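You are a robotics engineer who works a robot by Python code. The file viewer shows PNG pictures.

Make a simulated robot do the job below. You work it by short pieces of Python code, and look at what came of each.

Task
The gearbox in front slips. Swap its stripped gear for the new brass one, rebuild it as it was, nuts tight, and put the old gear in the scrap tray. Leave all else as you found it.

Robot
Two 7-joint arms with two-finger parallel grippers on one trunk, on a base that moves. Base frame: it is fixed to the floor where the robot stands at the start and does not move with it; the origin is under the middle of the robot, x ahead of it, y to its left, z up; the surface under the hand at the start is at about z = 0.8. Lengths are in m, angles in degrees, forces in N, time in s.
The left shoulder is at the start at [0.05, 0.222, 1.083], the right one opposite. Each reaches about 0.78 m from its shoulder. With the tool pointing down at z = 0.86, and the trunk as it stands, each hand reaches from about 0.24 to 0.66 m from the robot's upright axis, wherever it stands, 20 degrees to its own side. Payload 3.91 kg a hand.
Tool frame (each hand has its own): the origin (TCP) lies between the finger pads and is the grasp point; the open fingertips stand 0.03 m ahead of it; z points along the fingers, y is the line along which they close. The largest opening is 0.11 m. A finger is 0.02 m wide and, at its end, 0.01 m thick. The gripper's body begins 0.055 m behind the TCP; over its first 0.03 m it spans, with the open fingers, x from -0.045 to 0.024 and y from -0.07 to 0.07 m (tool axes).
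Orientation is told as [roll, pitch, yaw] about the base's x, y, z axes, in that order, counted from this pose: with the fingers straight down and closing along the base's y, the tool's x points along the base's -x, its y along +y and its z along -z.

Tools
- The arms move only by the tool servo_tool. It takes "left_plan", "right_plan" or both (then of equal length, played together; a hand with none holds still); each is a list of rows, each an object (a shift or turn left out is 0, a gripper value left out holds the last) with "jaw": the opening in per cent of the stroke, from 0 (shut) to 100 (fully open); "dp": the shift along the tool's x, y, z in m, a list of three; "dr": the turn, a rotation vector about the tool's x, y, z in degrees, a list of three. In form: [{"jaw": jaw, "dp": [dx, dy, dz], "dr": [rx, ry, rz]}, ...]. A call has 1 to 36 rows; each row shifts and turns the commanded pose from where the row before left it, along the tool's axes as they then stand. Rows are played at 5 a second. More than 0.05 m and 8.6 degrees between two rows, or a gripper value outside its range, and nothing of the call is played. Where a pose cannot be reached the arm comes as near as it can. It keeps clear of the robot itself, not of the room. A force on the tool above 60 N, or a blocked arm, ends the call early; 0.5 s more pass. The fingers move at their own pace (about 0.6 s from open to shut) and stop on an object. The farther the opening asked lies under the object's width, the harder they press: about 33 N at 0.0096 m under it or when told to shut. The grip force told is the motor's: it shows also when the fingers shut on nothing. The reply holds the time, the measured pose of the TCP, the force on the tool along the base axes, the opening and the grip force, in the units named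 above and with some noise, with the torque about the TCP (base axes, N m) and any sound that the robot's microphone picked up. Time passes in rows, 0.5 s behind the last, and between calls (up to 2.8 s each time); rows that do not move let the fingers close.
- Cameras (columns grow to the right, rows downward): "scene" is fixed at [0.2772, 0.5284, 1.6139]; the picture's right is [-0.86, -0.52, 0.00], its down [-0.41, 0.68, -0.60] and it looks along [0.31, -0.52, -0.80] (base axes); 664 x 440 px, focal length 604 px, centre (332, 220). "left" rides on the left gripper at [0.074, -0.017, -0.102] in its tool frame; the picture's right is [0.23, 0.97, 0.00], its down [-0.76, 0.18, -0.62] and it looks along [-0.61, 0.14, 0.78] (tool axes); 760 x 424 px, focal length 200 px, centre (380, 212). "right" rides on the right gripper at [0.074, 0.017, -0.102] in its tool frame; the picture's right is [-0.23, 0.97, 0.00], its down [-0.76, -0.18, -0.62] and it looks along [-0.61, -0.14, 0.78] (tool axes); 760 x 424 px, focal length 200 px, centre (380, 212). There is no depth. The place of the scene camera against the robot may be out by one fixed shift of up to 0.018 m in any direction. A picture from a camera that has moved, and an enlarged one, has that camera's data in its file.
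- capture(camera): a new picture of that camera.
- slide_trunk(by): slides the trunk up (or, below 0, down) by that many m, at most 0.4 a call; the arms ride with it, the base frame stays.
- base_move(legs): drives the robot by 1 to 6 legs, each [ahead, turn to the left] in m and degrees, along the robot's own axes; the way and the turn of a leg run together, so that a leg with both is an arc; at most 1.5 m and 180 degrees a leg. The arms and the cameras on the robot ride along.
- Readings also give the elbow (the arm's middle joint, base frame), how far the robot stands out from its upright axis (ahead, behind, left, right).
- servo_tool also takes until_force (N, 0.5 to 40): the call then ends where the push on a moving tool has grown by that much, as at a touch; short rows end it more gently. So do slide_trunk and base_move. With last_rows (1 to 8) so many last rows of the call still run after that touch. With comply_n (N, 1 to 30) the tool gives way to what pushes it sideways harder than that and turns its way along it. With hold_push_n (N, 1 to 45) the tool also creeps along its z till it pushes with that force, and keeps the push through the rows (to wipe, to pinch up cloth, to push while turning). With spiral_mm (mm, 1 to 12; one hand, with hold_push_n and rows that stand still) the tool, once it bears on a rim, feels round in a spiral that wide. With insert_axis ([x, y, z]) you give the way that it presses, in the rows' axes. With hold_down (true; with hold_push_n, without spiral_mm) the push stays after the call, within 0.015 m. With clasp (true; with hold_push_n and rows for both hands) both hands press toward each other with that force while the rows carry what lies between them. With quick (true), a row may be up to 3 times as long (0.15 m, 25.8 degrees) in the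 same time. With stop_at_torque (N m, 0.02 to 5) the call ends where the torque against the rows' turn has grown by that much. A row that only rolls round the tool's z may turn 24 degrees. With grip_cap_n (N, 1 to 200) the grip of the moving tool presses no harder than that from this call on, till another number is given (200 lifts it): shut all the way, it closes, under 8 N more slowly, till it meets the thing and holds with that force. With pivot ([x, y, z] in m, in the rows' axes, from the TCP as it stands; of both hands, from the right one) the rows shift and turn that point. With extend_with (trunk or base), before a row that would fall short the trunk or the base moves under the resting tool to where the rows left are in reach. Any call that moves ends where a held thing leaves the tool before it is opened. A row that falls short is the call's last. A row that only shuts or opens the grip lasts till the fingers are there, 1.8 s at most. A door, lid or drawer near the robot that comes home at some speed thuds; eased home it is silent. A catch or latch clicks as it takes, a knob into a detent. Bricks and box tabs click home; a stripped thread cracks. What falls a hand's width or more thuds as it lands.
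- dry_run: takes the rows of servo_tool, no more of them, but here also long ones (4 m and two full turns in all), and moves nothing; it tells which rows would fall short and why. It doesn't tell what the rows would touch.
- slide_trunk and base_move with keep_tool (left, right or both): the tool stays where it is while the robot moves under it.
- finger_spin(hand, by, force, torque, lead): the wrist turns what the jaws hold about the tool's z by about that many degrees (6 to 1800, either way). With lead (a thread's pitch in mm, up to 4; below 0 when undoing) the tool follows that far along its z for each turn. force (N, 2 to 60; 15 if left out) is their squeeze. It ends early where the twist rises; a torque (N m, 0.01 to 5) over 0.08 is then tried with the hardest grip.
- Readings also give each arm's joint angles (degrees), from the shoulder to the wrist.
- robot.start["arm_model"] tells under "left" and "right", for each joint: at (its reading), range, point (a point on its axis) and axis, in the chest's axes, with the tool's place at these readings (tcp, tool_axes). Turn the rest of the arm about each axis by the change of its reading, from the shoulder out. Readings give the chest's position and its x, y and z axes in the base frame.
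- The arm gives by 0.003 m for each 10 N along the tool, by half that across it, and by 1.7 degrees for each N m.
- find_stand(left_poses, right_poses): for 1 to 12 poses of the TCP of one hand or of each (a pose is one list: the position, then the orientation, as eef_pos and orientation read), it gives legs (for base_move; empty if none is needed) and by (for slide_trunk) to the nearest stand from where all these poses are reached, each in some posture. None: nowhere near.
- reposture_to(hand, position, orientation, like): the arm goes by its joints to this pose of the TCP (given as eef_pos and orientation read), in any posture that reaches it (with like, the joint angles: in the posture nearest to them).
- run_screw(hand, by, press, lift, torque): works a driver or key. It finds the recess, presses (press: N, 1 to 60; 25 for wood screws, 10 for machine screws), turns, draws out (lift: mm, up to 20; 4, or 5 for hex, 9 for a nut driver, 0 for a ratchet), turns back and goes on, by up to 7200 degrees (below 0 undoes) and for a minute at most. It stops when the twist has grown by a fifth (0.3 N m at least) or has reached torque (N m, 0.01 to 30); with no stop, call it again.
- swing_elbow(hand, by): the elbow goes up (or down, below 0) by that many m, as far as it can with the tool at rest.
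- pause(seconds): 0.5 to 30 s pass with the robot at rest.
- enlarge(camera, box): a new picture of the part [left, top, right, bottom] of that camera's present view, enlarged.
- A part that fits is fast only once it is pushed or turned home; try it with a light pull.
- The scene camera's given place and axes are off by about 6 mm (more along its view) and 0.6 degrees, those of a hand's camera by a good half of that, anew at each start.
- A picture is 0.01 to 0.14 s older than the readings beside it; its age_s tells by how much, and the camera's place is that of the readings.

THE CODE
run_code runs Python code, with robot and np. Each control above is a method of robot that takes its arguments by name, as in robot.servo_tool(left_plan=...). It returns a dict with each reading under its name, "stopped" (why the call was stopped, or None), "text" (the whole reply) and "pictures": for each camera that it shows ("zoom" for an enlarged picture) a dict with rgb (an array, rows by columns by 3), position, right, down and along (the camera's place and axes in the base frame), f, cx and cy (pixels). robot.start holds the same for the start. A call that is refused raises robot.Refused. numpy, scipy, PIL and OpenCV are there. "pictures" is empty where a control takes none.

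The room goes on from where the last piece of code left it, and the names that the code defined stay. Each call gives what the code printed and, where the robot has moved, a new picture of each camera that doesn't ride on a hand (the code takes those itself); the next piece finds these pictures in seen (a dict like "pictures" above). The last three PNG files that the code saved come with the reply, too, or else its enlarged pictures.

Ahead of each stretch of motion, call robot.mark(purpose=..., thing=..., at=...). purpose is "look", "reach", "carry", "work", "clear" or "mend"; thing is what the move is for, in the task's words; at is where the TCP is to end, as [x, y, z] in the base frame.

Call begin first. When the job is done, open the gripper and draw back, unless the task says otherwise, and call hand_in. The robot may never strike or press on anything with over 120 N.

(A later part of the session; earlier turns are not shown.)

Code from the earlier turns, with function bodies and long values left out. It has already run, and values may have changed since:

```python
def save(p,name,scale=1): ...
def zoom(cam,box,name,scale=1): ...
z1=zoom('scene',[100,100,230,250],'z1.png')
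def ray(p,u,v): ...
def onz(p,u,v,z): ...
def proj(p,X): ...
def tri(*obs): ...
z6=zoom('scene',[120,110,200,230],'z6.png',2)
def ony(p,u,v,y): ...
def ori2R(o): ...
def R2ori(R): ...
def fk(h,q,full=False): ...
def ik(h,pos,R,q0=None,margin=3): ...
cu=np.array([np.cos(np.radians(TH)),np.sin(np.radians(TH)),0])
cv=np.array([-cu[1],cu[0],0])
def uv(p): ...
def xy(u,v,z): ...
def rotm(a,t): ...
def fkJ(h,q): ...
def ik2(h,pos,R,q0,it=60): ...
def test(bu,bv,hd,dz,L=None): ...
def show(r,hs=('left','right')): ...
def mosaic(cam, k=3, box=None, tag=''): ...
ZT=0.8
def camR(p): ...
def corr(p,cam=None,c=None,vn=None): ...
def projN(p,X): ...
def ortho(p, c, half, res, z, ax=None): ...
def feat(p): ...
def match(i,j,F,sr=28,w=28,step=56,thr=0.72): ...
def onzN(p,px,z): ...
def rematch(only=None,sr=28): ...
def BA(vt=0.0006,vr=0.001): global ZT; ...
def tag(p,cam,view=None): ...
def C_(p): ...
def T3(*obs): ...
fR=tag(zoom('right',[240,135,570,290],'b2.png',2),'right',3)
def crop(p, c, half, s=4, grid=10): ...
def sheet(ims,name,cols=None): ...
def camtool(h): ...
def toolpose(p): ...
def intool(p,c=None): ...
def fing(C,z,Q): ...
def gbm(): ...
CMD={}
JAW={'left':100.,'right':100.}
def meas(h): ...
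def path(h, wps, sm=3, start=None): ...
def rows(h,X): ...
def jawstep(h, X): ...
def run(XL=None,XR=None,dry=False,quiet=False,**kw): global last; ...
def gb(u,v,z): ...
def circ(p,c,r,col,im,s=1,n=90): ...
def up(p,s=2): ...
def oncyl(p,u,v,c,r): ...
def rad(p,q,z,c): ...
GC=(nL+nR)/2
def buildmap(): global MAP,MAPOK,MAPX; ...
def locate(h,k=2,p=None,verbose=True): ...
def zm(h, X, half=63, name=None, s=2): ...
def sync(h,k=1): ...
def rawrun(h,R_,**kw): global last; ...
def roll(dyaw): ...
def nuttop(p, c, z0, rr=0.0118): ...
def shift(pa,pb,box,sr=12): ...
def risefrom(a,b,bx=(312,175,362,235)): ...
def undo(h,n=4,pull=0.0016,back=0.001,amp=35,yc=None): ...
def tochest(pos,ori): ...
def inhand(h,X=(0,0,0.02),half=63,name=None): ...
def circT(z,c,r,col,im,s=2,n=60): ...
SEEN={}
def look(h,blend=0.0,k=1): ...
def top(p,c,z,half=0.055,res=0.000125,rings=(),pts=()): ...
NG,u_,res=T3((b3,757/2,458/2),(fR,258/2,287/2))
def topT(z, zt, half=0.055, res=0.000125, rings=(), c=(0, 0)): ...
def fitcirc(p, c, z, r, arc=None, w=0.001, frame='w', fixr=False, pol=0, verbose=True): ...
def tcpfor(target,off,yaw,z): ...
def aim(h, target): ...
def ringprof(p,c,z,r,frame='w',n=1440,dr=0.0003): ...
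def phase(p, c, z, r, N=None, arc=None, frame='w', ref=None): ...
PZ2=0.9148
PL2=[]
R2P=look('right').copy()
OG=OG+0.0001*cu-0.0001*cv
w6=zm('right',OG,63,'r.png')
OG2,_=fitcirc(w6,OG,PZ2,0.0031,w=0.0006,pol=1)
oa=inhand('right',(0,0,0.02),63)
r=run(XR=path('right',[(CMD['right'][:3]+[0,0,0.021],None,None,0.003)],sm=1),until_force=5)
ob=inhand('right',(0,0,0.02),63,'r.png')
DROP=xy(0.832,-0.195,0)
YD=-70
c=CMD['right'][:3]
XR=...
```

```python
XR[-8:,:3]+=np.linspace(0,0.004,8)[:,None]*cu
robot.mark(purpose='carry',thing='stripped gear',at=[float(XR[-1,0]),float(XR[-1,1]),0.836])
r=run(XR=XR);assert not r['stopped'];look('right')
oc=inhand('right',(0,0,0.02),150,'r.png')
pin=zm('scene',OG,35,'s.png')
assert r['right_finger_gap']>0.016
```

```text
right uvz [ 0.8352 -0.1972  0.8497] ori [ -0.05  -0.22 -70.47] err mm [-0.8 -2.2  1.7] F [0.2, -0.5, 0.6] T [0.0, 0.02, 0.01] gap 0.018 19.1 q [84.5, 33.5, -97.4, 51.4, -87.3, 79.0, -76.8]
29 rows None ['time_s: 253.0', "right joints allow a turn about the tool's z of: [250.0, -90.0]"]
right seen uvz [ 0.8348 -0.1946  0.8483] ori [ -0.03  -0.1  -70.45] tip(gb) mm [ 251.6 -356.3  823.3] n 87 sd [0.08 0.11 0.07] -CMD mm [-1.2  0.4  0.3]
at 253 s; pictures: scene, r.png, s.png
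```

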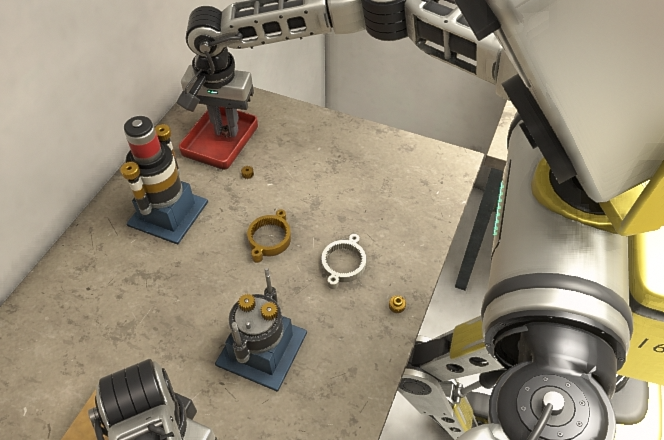

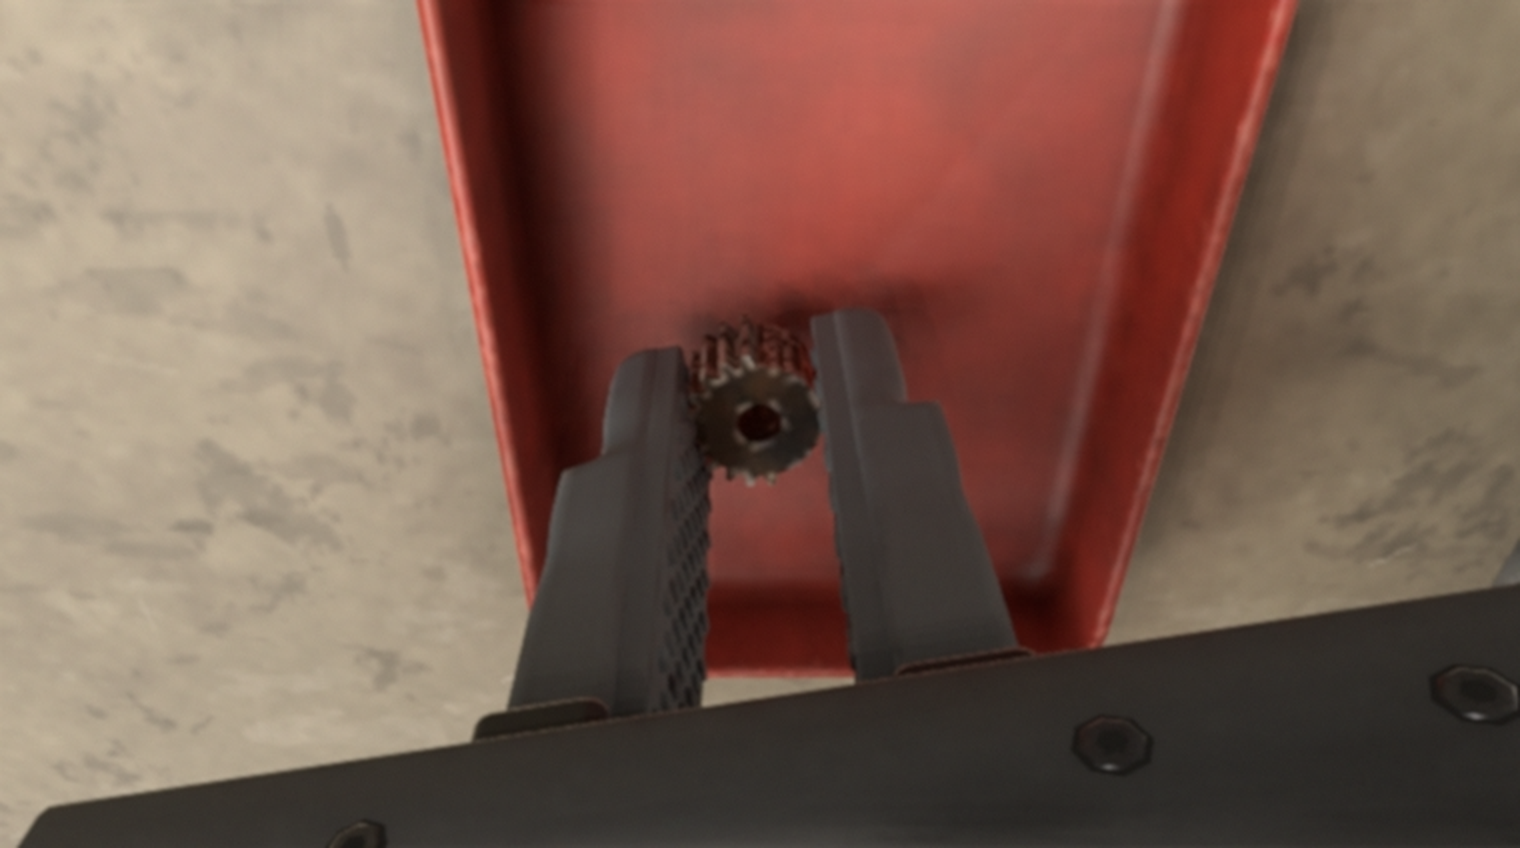

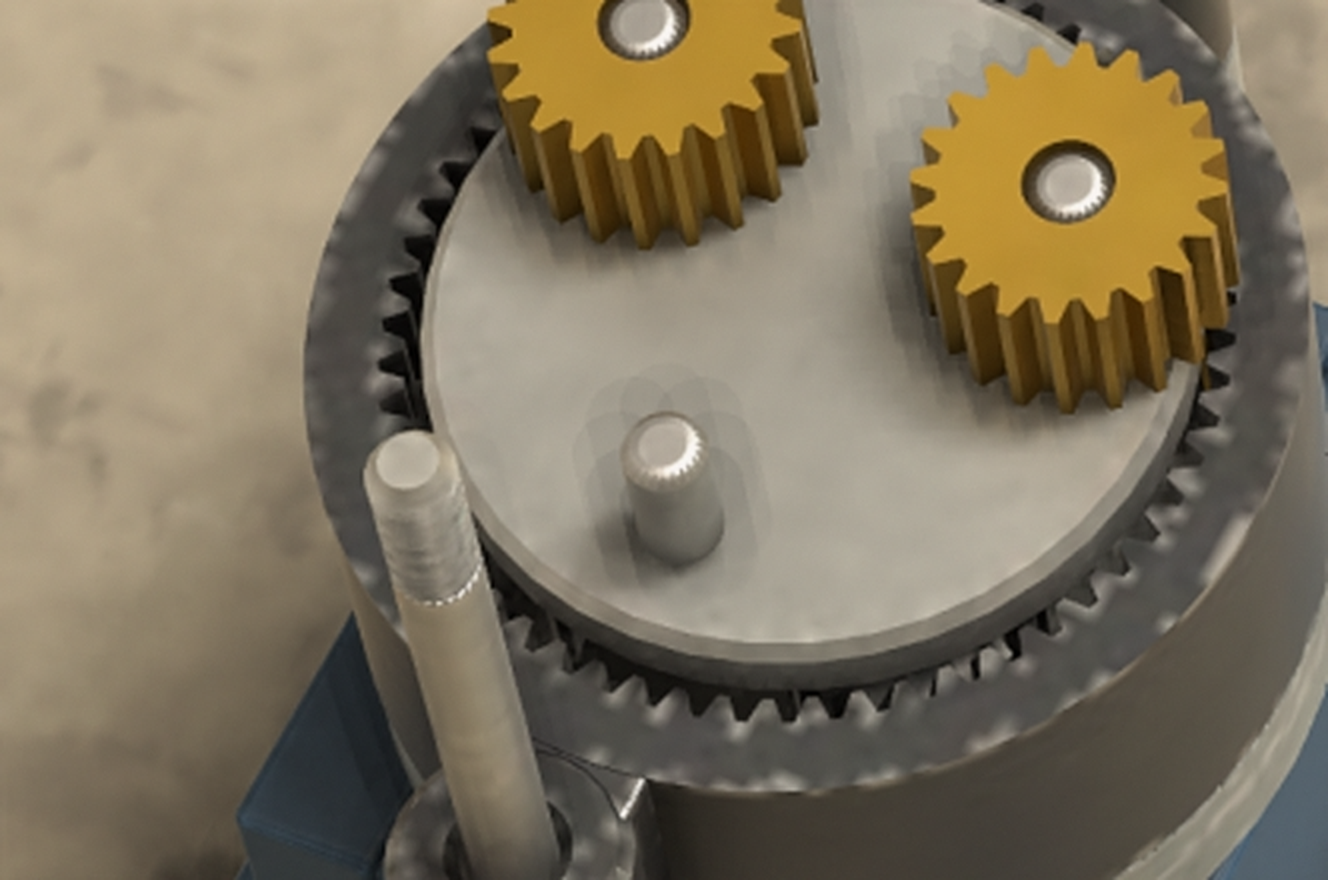

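```python
r=run(XR=path('right',[(np.r_[CMD['right'][:2],0.832],None,None,0.0025)],sm=1),until_force=2.5);look('right',1.0)
assert r['stopped'] and 'force' in r['stopped']
robot.mark(purpose='clear',thing='stripped gear',at=[float(CMD['right'][0]),float(CMD['right'][1]),0.88])
r=rawrun('right',[{'jaw':28}]);assert not r['stopped']
robot.mark(purpose='reach',thing='new brass gear',at=[float(NG[0]),float(NG[1]),0.833])
c=CMD['right'][:3]
XR=path('right',[(np.r_[c[:2],0.88],None,None,0.016),(np.r_[NG[:2],0.885]+0.01*cu-0.01*cv,-48,None,0.022),(np.r_[NG[:2],0.862],-45,None,0.012)])
r=run(XR=XR);assert not r['stopped'];look('right')
n4=zm('right',NG,63,'r.png');NG2,_=fitcirc(n4,NG,ZT+0.013,0.0031,w=0.0008,pol=1);print(uv(NG2),uv(NG),phase(n4,NG2,NG2[2],0.01,N=20))
zm('scene',xy(0.81,-0.17,0.81),60,'s.png');
```

```text
right uvz [ 0.8366 -0.1965  0.8369] ori [  0.02  -0.18 -69.86] err mm [ 0.6 -1.5  4.9] F [0.0, -0.5, 0.7] T [0.04, -0.05, -0.02] gap 0.018 19.1 q [83.2, 32.9, -97.5, 50.1, -87.4, 77.9, -78.0]
7 rows stopped in row 7 (right hand): the force on the tool changed by as much as was asked; the commanded pose now lies on the row's line, as far along as the tool got ['time_s: 254.9', "right joints allow a turn about the tool's z of: [250.0, -90.0]", "stopped in row 7 (right hand): the force on the tool changed by as much as was asked; the commanded pose now lies on the row's line, as far along as the tool got"]
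right seen uvz [ 0.8355 -0.1953  0.8368] ori [ -0.02  -0.11 -69.94] tip(gb) mm [ 252.2 -357.   811.8] n 77 sd [0.09 0.11 0.08] -CMD mm [-1.1  1.2 -0.1]
right 1 rows None F [-0.2, -0.4, -0.6] mean [0.15, -0.27, -0.02] T [0.02, -0.01, 0.02] gap 0.0307 0.0 ori [-0.2, -0.2, -70.0] ['time_s: 255.4']
right uvz [ 0.7599 -0.1313  0.8619] ori [  0.1    0.22 -45.4 ] err mm [ 0.9 -0.4 -0.1] F [0.2, 0.2, 0.6] T [0.0, 0.02, 0.01] gap 0.0307 0.1 q [86.7, 40.7, -97.8, 81.4, -90.9, 79.7, -78.9]
11 rows None ['time_s: 257.9', "right joints allow a turn about the tool's z of: [250.0, -90.0]"]
right seen uvz [ 0.7588 -0.1308  0.8621] ori [  0.09   0.22 -45.36] tip(gb) mm [ 175.5 -292.4  837.1] n 105 sd [0.1  0.1  0.09] -CMD mm [-0.2  0.1  0.1]
circle [ 175.7  -292.23  812.25] r 3.21 inl 0.97
[ 0.7589 -0.1305  0.8122] [ 0.759  -0.1309  0.8121] (20, np.float64(2.93), np.float64(8.9))
at 258 s; pictures: scene, r.png, s.png
```

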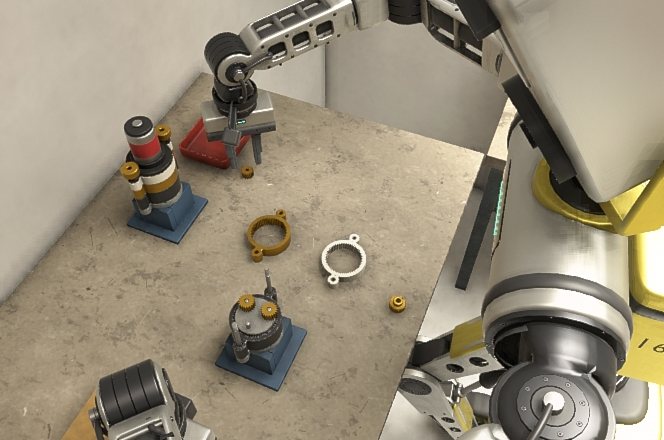

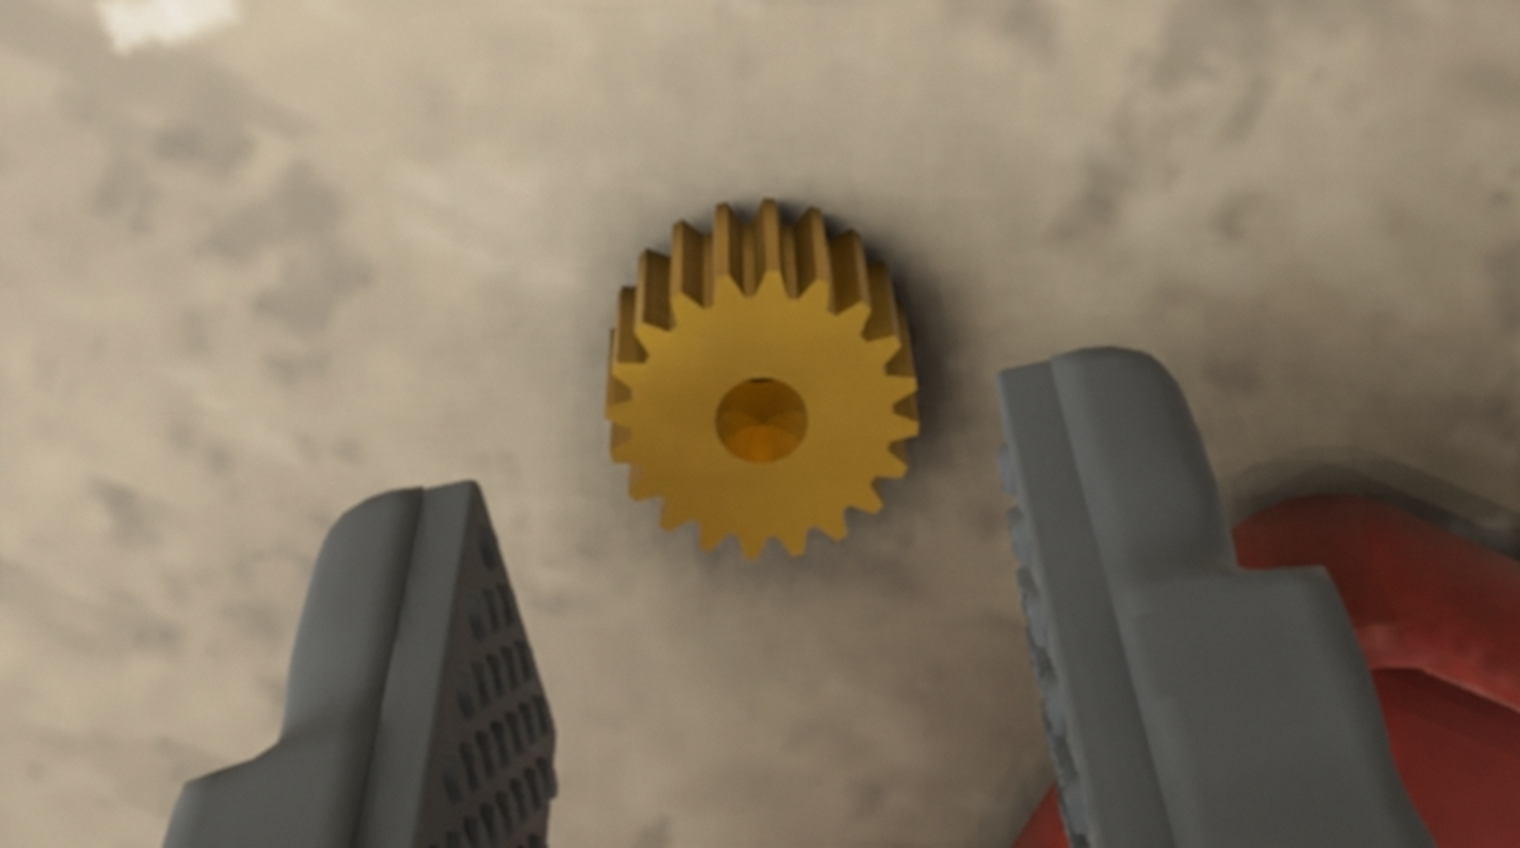

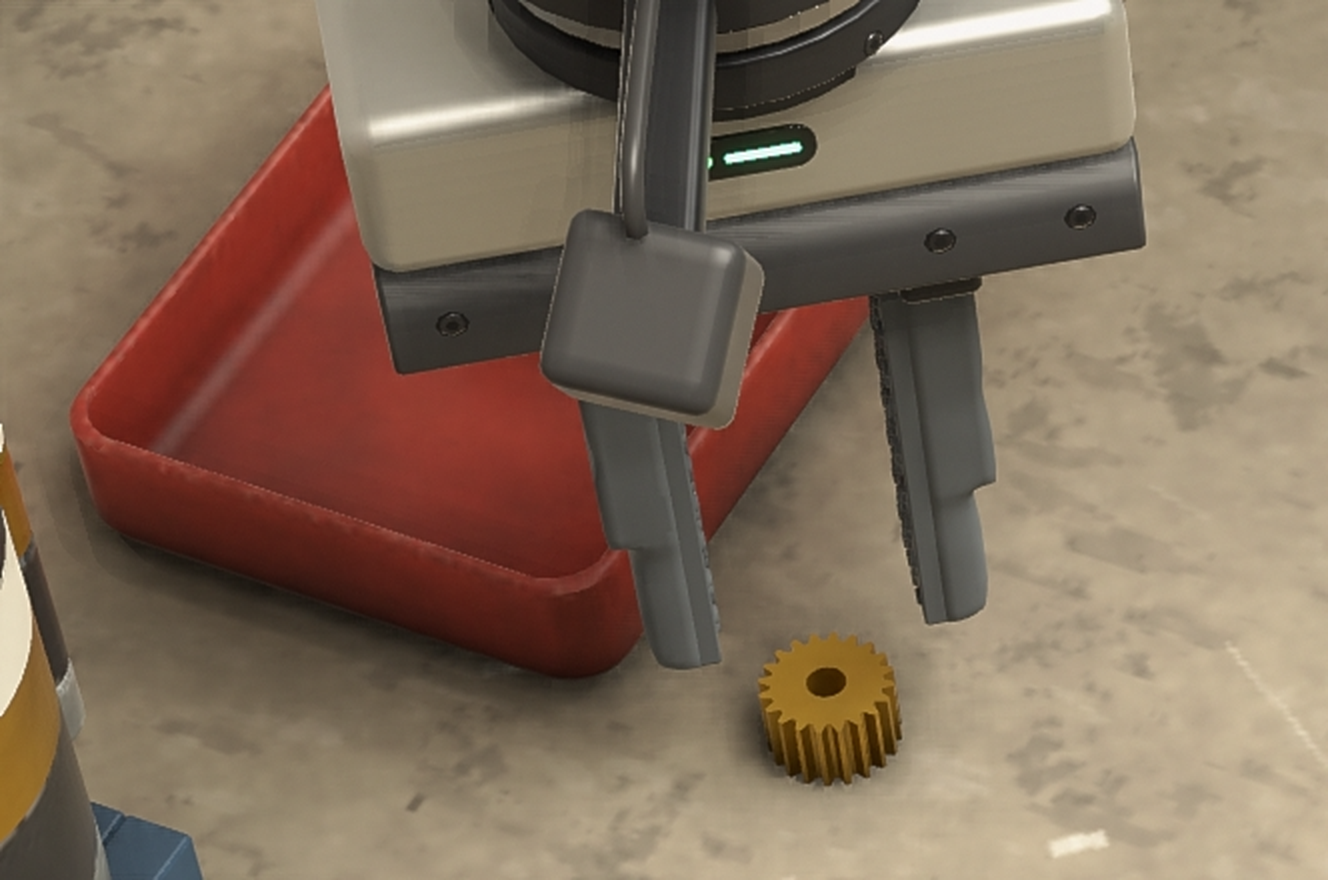

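```python
r=run(XR=path('right',[(aim('right',np.r_[NG2[:2],0.8325]),None,None,0.006)],sm=2),until_force=4);look('right',1.0 if r['stopped'] else 0)
assert SEEN['right'][2]<0.835
r=rawrun('right',[{'jaw':11.5},{}]);assert not r['stopped'];NGG=look('right').copy()
zt=NGG[2]-(ZT+0.013)
na=inhand('right',(0,0,0.02),63,'r.png');gc_,_=fitcirc(na,(0,0),zt,0.0032,frame='t',pol=1,w=0.0008);print(phase(na,gc_,zt,0.01,N=20,frame='t',arc=[(-50,50),(130,230)]))
PIN,_,res=T3((pin,331.5,220.5),(w6,379,210));print('pin top',uv(PIN-GC)*1e3,res)
PINb,_=fitcirc(pin,PIN,PIN[2],0.0018,w=0.0005);fitcirc(w6,PIN,PIN[2],0.0019,w=0.0005,pol=-1)
```

```text
right uvz [ 0.7608 -0.1325  0.8323] ori [  0.09   0.14 -45.18] err mm [ 1.6 -1.8 -0.1] F [0.8, 0.1, 0.0] T [0.0, 0.01, 0.01] gap 0.0307 0.1 q [83.6, 39.8, -98.6, 79.7, -92.6, 76.5, -79.3]
6 rows None ['time_s: 259.6', "right joints allow a turn about the tool's z of: [250.0, -90.0]"]
right seen uvz [ 0.7588 -0.1307  0.8325] ori [  0.08   0.24 -45.37] tip(gb) mm [ 175.5 -292.3  807.5] n 85 sd [0.1  0.09 0.09] -CMD mm [-0.4 -0.1  0.1]
right 2 rows None F [-0.7, -0.6, -1.0] mean [0.31, 0.03, -0.34] T [0.01, -0.04, 0.02] gap 0.0183 18.3 ori [-0.1, 0.2, -45.4] ['time_s: 260.4']
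right seen uvz [ 0.7588 -0.1307  0.8323] ori [  0.06   0.23 -45.38] tip(gb) mm [ 175.5 -292.3  807.3] n 88 sd [0.09 0.09 0.09] -CMD mm [-0.4 -0.1 -0.1]
circle [-0.05 -0.1  20.04] r 3.23 inl 0.93
(20, np.float64(15.59), np.float64(7.3))
pin top [ -0.6945  20.0926 914.8457] [array([-0.3,  0.8]), array([0.4, 0.8])]
circle [ -1.16  20.08 914.85] r 2.01 inl 0.58
circle [ -0.67  20.16 914.85] r 1.94 inl 0.77
at 260 s; pictures: scene, r.png
```

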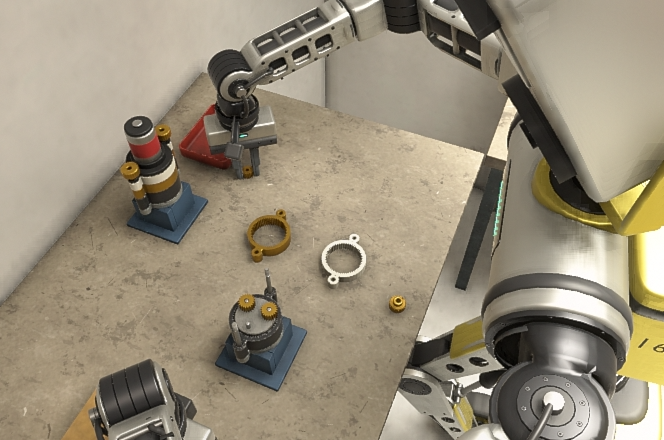

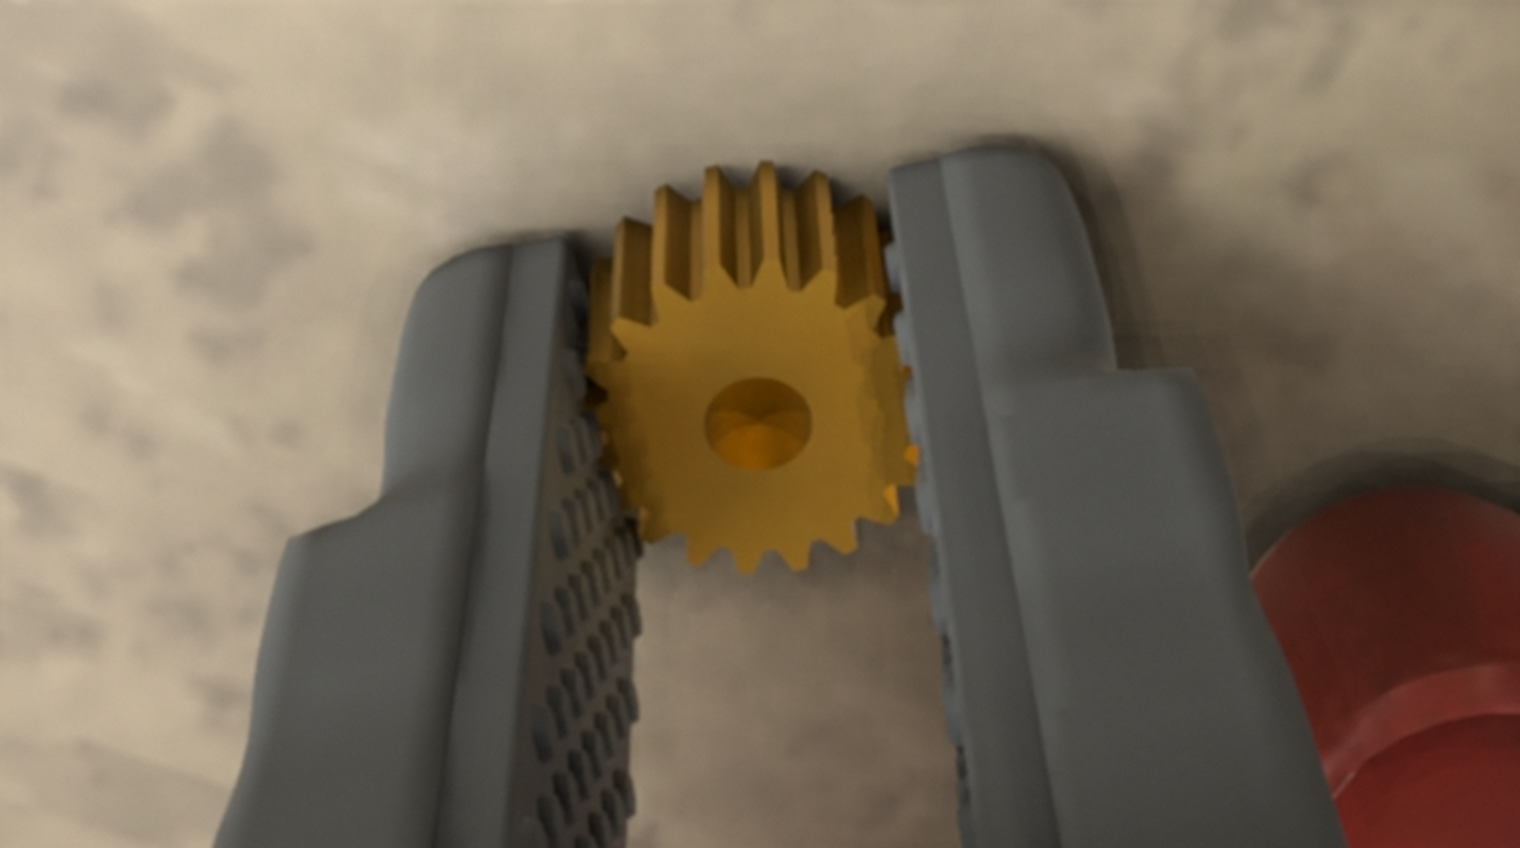

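```python
PIN=gb(-0.00075,0.0201,0.9148);YI=-92.0;GOFF=np.array([-0.00005,-0.0001,0])
robot.mark(purpose='carry',thing='new brass gear',at=[float(PIN[0]),float(PIN[1]),0.935])
c=CMD['right'][:3]
XR=path('right',[(np.r_[c[:2],0.87],None,None,0.012),(xy(0.66,0.05,0.995),-78,None,0.026),(np.r_[PIN[:2],1.0]-0.012*cv,YI,None,0.022),(np.r_[PIN[:2],0.982],YI,None,0.012),(np.r_[PIN[:2],0.953],YI,None,0.008)])
print(len(XR));r=run(XR=XR);assert not r['stopped'];look('right')
nb=inhand('right',(0,0,0.02),63,'r.png');gc_,_=fitcirc(nb,(0,0),zt,0.0032,frame='t',pol=1,w=0.0008)
def held(h,off):
    return SEEN[h][:3]+ori2R(SEEN[h][3:])@np.array(off)
print('gear bottom',uv(held('right',[gc_[0],gc_[1],zt+0.013])-GC)*1e3)
s_=zm('scene',PIN,35,'s.png')
```

```text
27
right uvz [0.5828 0.183  0.9515] ori [  0.08  -0.05 -91.97] err mm [ 0.3  1.3 -1.5] F [0.4, -0.7, -0.2] T [-0.04, 0.01, 0.04] gap 0.0183 18.6 q [97.6, -3.8, -94.4, 83.8, -82.0, 86.1, 13.8]
27 rows None ['time_s: 266.1', "right joints allow a turn about the tool's z of: [160.0, -180.0]"]
right seen uvz [0.5841 0.1831 0.9509] ori [  0.06   0.01 -92.02] tip(gb) mm [  0.8  21.4 925.9] n 212 sd [0.06 0.09 0.04] -CMD mm [ 1.6  1.3 -2.1]
circle [-0.01 -0.1  20.04] r 3.17 inl 0.99
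gear bottom [  0.7427  21.4113 917.8629]
at 266 s; pictures: scene, r.png, s.png
```

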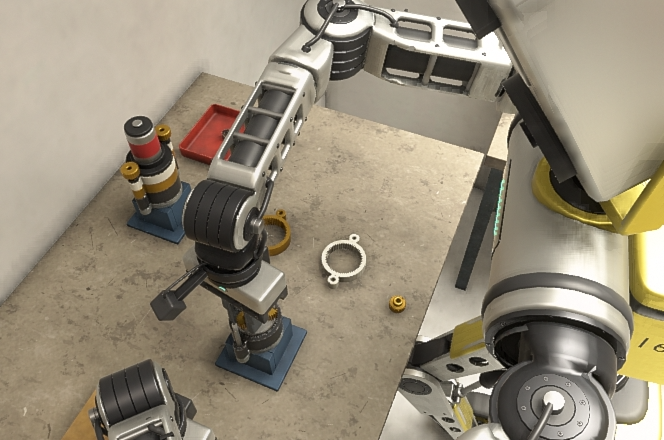

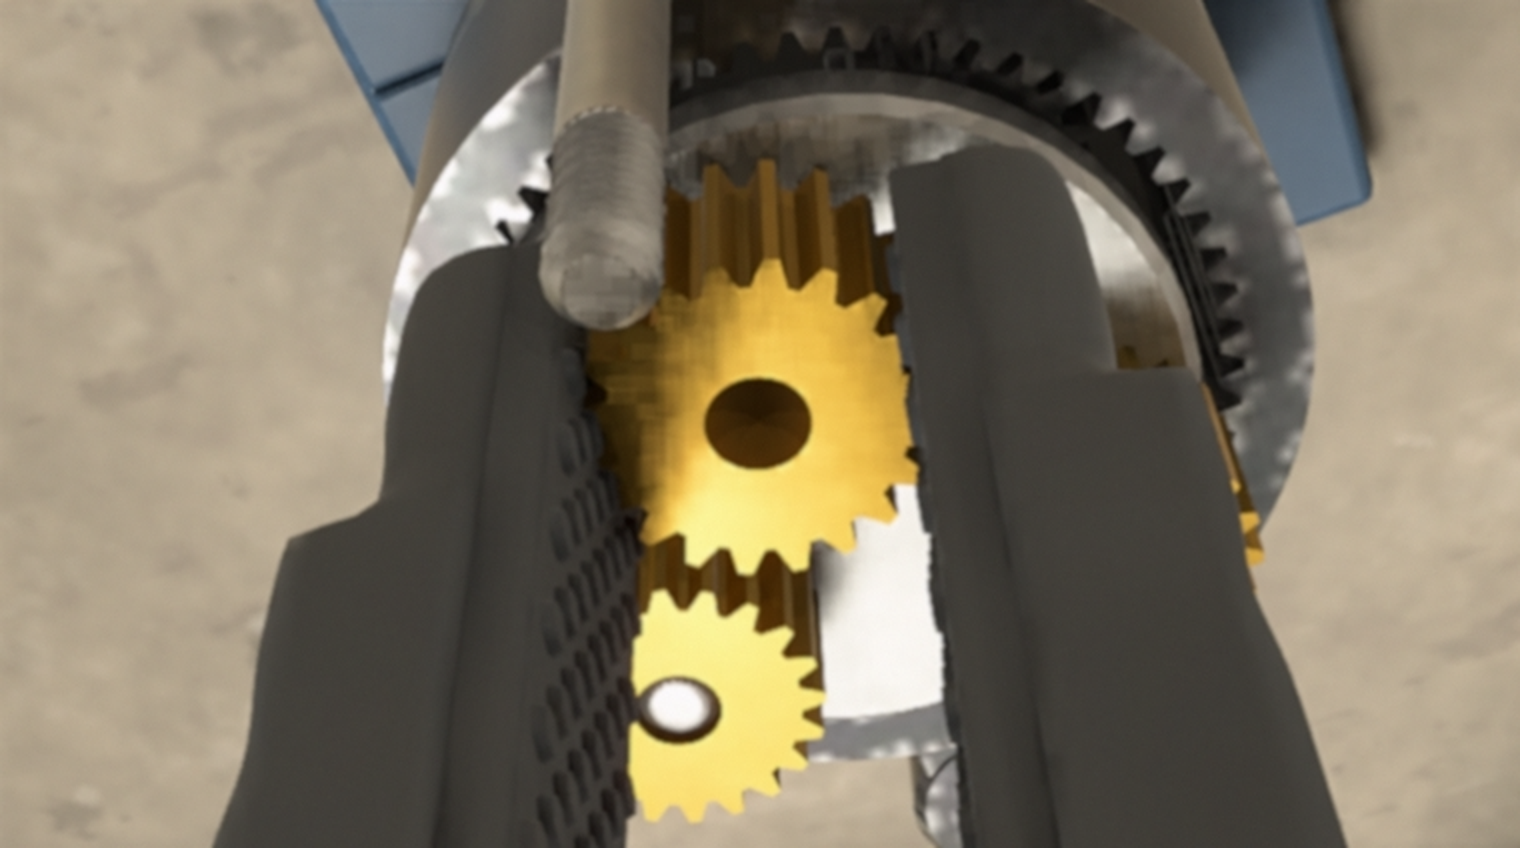

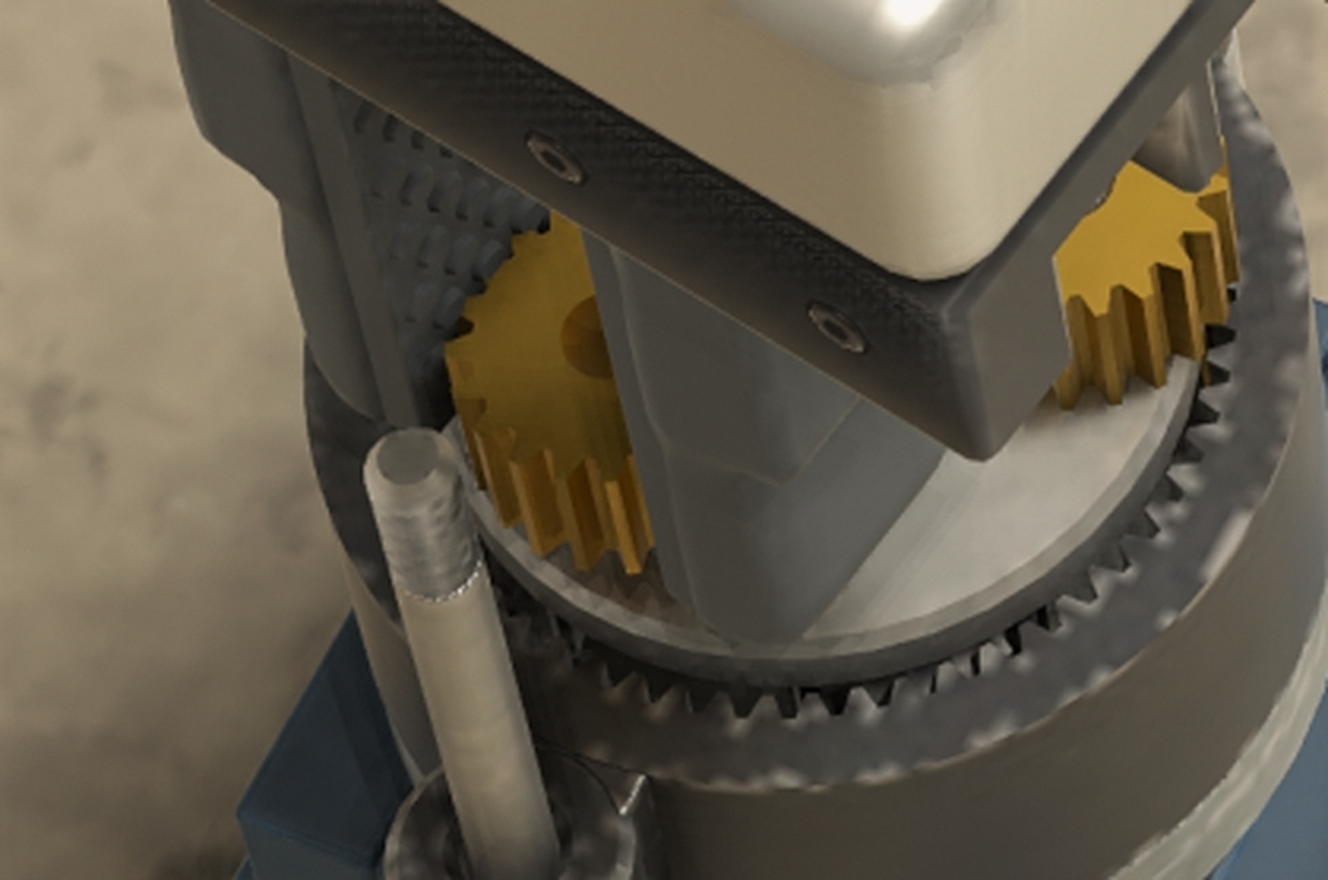

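```python
def nudge(h,point_off,target,v=0.002,yaw=None,gain=1.0,**kw):
    # moves so that the held point (tool offset) goes to target, by the last seen pose
    d=(np.array(target)-held(h,point_off))*gain;ori=CMD[h][3:].copy()
    if yaw is not None:
        ori=ori+(np.array([0,0,yaw])-SEEN[h][3:])
        p0=ori2R(SEEN[h][3:])@np.array(point_off);p1=ori2R([0,0,yaw])@np.array(point_off);d=d-(p1-p0)
    r=run(**{'X'+h[0].upper():path(h,[(CMD[h][:3]+d,ori,None,v)],sm=1)},**kw);look(h,1.0 if r['stopped'] else 0)
    print('  held point',np.round(uv(held(h,point_off)-GC)*1e3,2),'wanted',np.round(uv(np.array(target)-GC)*1e3,2));return r
gb_off=[gc_[0],gc_[1],zt+0.013]
r=nudge('right',gb_off,np.r_[PIN[:2],0.9158],v=0.0015,until_force=4)
e=held('right',gb_off)-PIN;assert np.linalg.norm(e[:2])<0.0007 and not r['stopped']
r=nudge('right',gb_off,np.r_[PIN[:2],0.8998],v=0.0018,until_force=4)
nc=inhand('right',(0,0,0.02),63,'r.png');s_=zm('scene',PIN,35,'s.png')
```

```text
right uvz [0.5822 0.1802 0.9486] ori [  0.22  -0.06 -92.05] err mm [ 1.2 -0.3 -2.3] F [0.2, 1.1, 0.1] T [-0.01, 0.03, 0.02] gap 0.0183 18.2 q [97.4, -3.6, -94.6, 84.3, -82.2, 85.9, 14.2]
2 rows None ['time_s: 266.8', "right joints allow a turn about the tool's z of: [160.0, -180.0]"]
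right seen uvz [0.5827 0.182  0.9486] ori [  0.09   0.   -92.05] tip(gb) mm [ -0.5  20.4 923.6] n 204 sd [0.06 0.09 0.04] -CMD mm [ 1.7  1.6 -2.3]
  held point [ -0.55  20.36 915.6 ] wanted [ -0.75  20.1  915.8 ]
right uvz [0.5814 0.1808 0.9354] ori [  0.13  -0.02 -91.88] err mm [0.6 0.6 0.2] F [0.4, 0.2, -0.5] T [0.0, -0.03, 0.01] gap 0.0183 17.9 q [96.1, -3.6, -95.8, 84.6, -83.4, 84.6, 14.4]
9 rows stopped in row 9 (right hand): the force on the tool changed by as much as was asked; the commanded pose now lies on the row's line, as far along as the tool got ['time_s: 269.4', "right joints allow a turn about the tool's z of: [160.0, -180.0]", "stopped in row 9 (right hand): the force on the tool changed by as much as was asked; the commanded pose now lies on the row's line, as far along as the tool got"]
right seen uvz [0.5825 0.1815 0.9351] ori [  0.08   0.02 -92.03] tip(gb) mm [ -0.7  19.8 910.1] n 190 sd [0.07 0.09 0.04] -CMD mm [ 1.1  0.6 -0.3]
  held point [ -0.77  19.8  902.05] wanted [ -0.75  20.1  899.8 ]
at 269 s; pictures: scene, r.png, s.png
```

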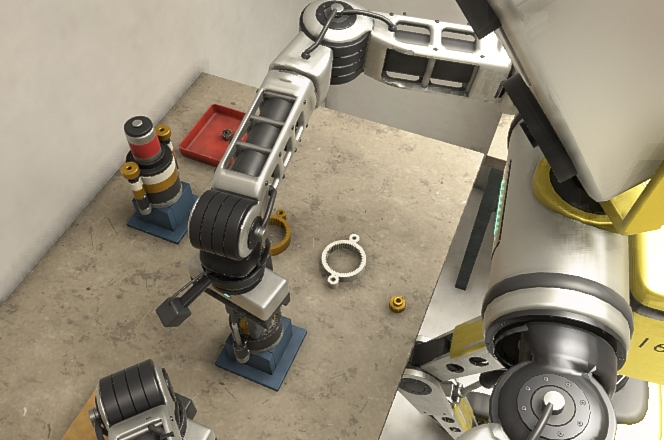

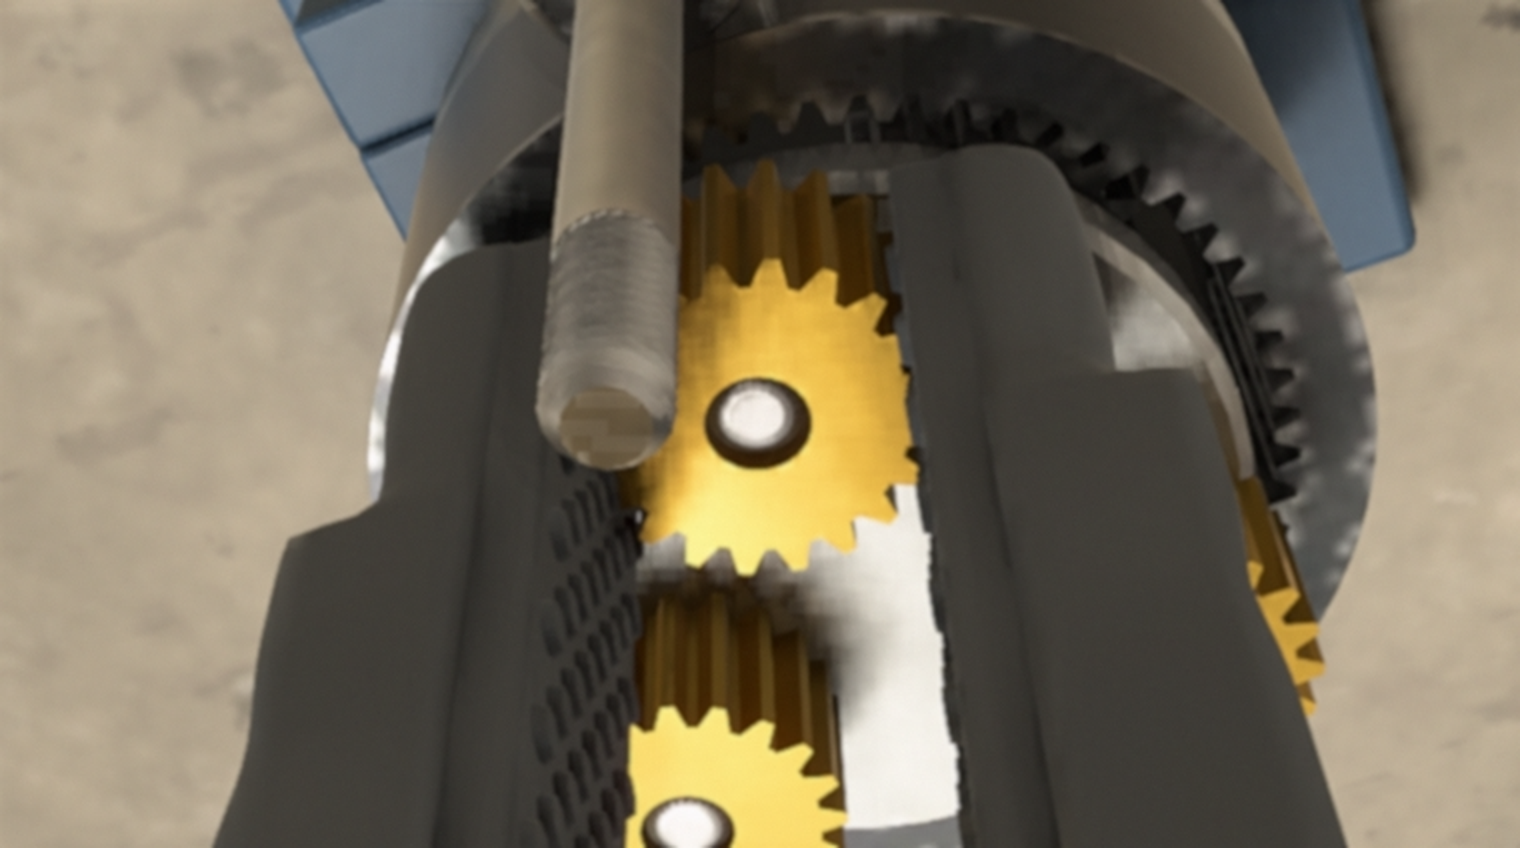

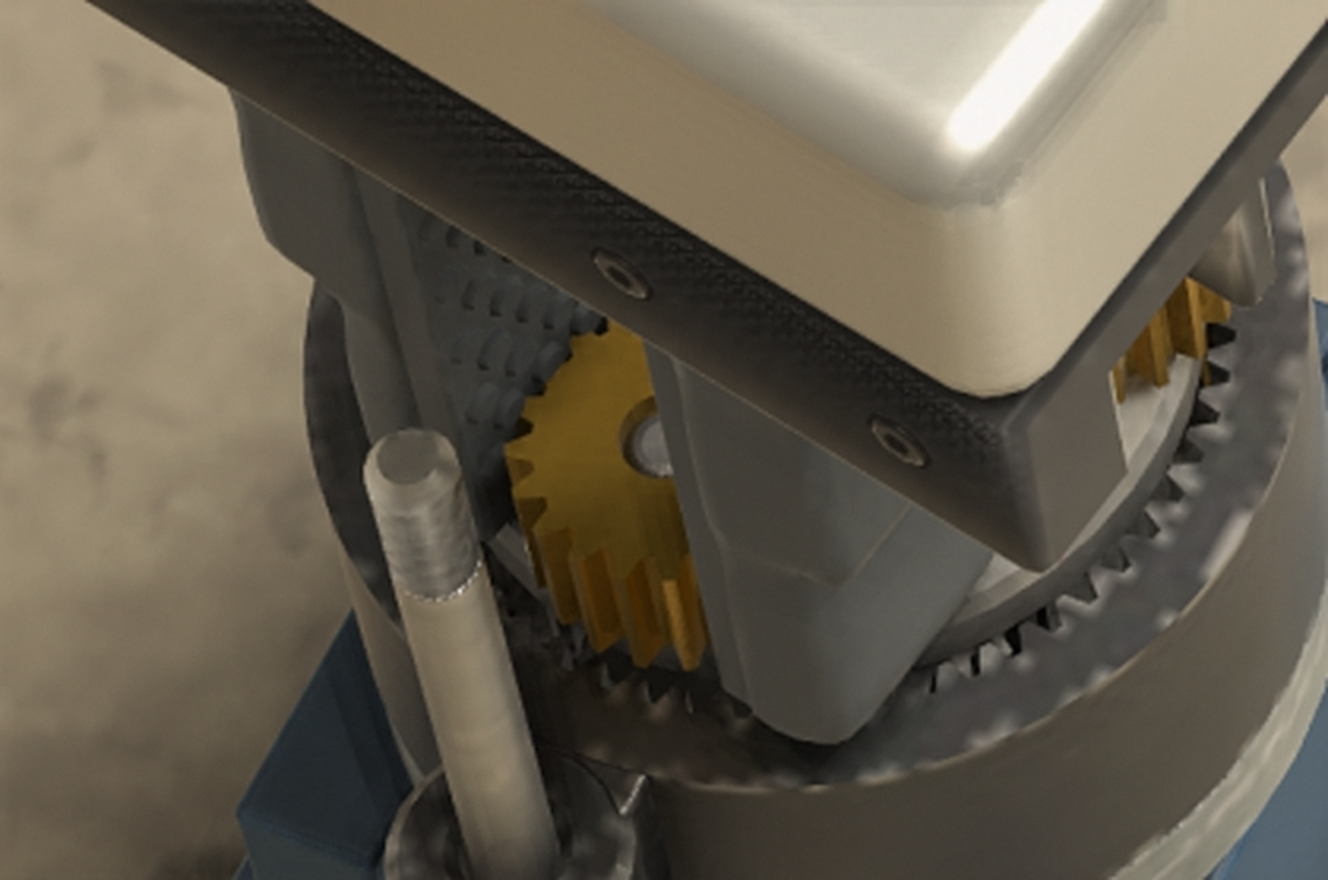

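```python
robot.mark(purpose='clear',thing='new brass gear',at=[float(PIN[0]),float(PIN[1]),1.0])
r=rawrun('right',[{'jaw':27}]);assert not r['stopped']
robot.mark(purpose='reach',thing='amber ring',at=[float(a) for a in R2P[:3]])
c=CMD['right'][:3]
XR=path('right',[(np.r_[c[:2],0.96],None,None,0.01),(np.r_[c[:2],1.003],None,None,0.02),(xy(0.62,0.06,1.003),-85,74,0.032),(np.r_[R2P[:2],0.90],R2P[5],None,0.032),(np.r_[R2P[:2],0.865],None,None,0.016)])
XR[:7,6]=27
print(np.round([np.r_[uv(a[:3]),a[6]] for a in XR[:10]],3))
r=run(XR=XR);assert not r['stopped'];look('right')
st4=zm('scene',gb(0,0,0.91),55,'s.png')
for q in PL2:
    c,_=fitcirc(st4,q,PZ2,0.0031,w=0.0006,pol=1);print(phase(st4,c,PZ2,0.01,N=20))
g=zm('right',np.r_[R2P[:2],0.818],110,'r.png')
c2_,_=fitcirc(g,R2P[:3],ZT+0.0195,0.035,arc=[(-70,30),(150,250)],fixr=True,w=0.0015);print(uv(c2_),uv(R2P[:3]))
```

```text
right 1 rows None F [-0.8, 0.6, -0.5] mean [0.05, -0.06, 0.21] T [0.0, 0.01, -0.01] gap 0.0295 0.1 ori [0.1, -0.1, -92.0] ['time_s: 269.9']
[[ 0.583  0.181  0.938 27.   ]
 [ 0.583  0.181  0.945 27.   ]
 [ 0.583  0.181  0.955 27.   ]
 [ 0.583  0.181  0.969 27.   ]
 [ 0.583  0.181  0.985 27.   ]
 [ 0.586  0.17   0.997 27.   ]
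 [ 0.592  0.151  1.003 27.   ]
 [ 0.601  0.122  1.003 50.087]
 [ 0.61   0.093  1.003 61.229]
 [ 0.619  0.067  0.997 69.2  ]]
right uvz [ 0.6591 -0.0206  0.8641] ori [ -0.07   0.22 -81.78] err mm [-1.5 -0.7 -0.9] F [0.2, -0.3, 0.3] T [-0.01, 0.01, -0.04] gap 0.081 0.1 q [88.4, 32.7, -100.4, 101.7, -93.5, 79.2, -13.9]
18 rows None ['time_s: 273.8', "right joints allow a turn about the tool's z of: [180.0, -150.0]"]
right seen uvz [ 0.6591 -0.0199  0.8651] ori [ -0.05   0.23 -81.88] tip(gb) mm [  75.8 -181.5  840.1] n 80 sd [0.07 0.07 0.05] -CMD mm [-1.6 -0.   0.1]
circle [ -0.88  19.78 914.8 ] r 3.26 inl 0.76
(20, np.float64(10.32), np.float64(11.3))
circle [-17.16  -8.41 914.8 ] r 3.24 inl 0.89
(20, np.float64(2.49), np.float64(11.3))
circle [ 15.54  -8.31 914.8 ] r 3.23 inl 0.87
(20, np.float64(2.52), np.float64(11.3))
circle [  77.03 -180.39  818.75] r 35.0 inl 0.6
[ 0.6603 -0.0187  0.8187] [ 0.6606 -0.0199  0.8333]
at 274 s; pictures: scene, s.png, r.png
```

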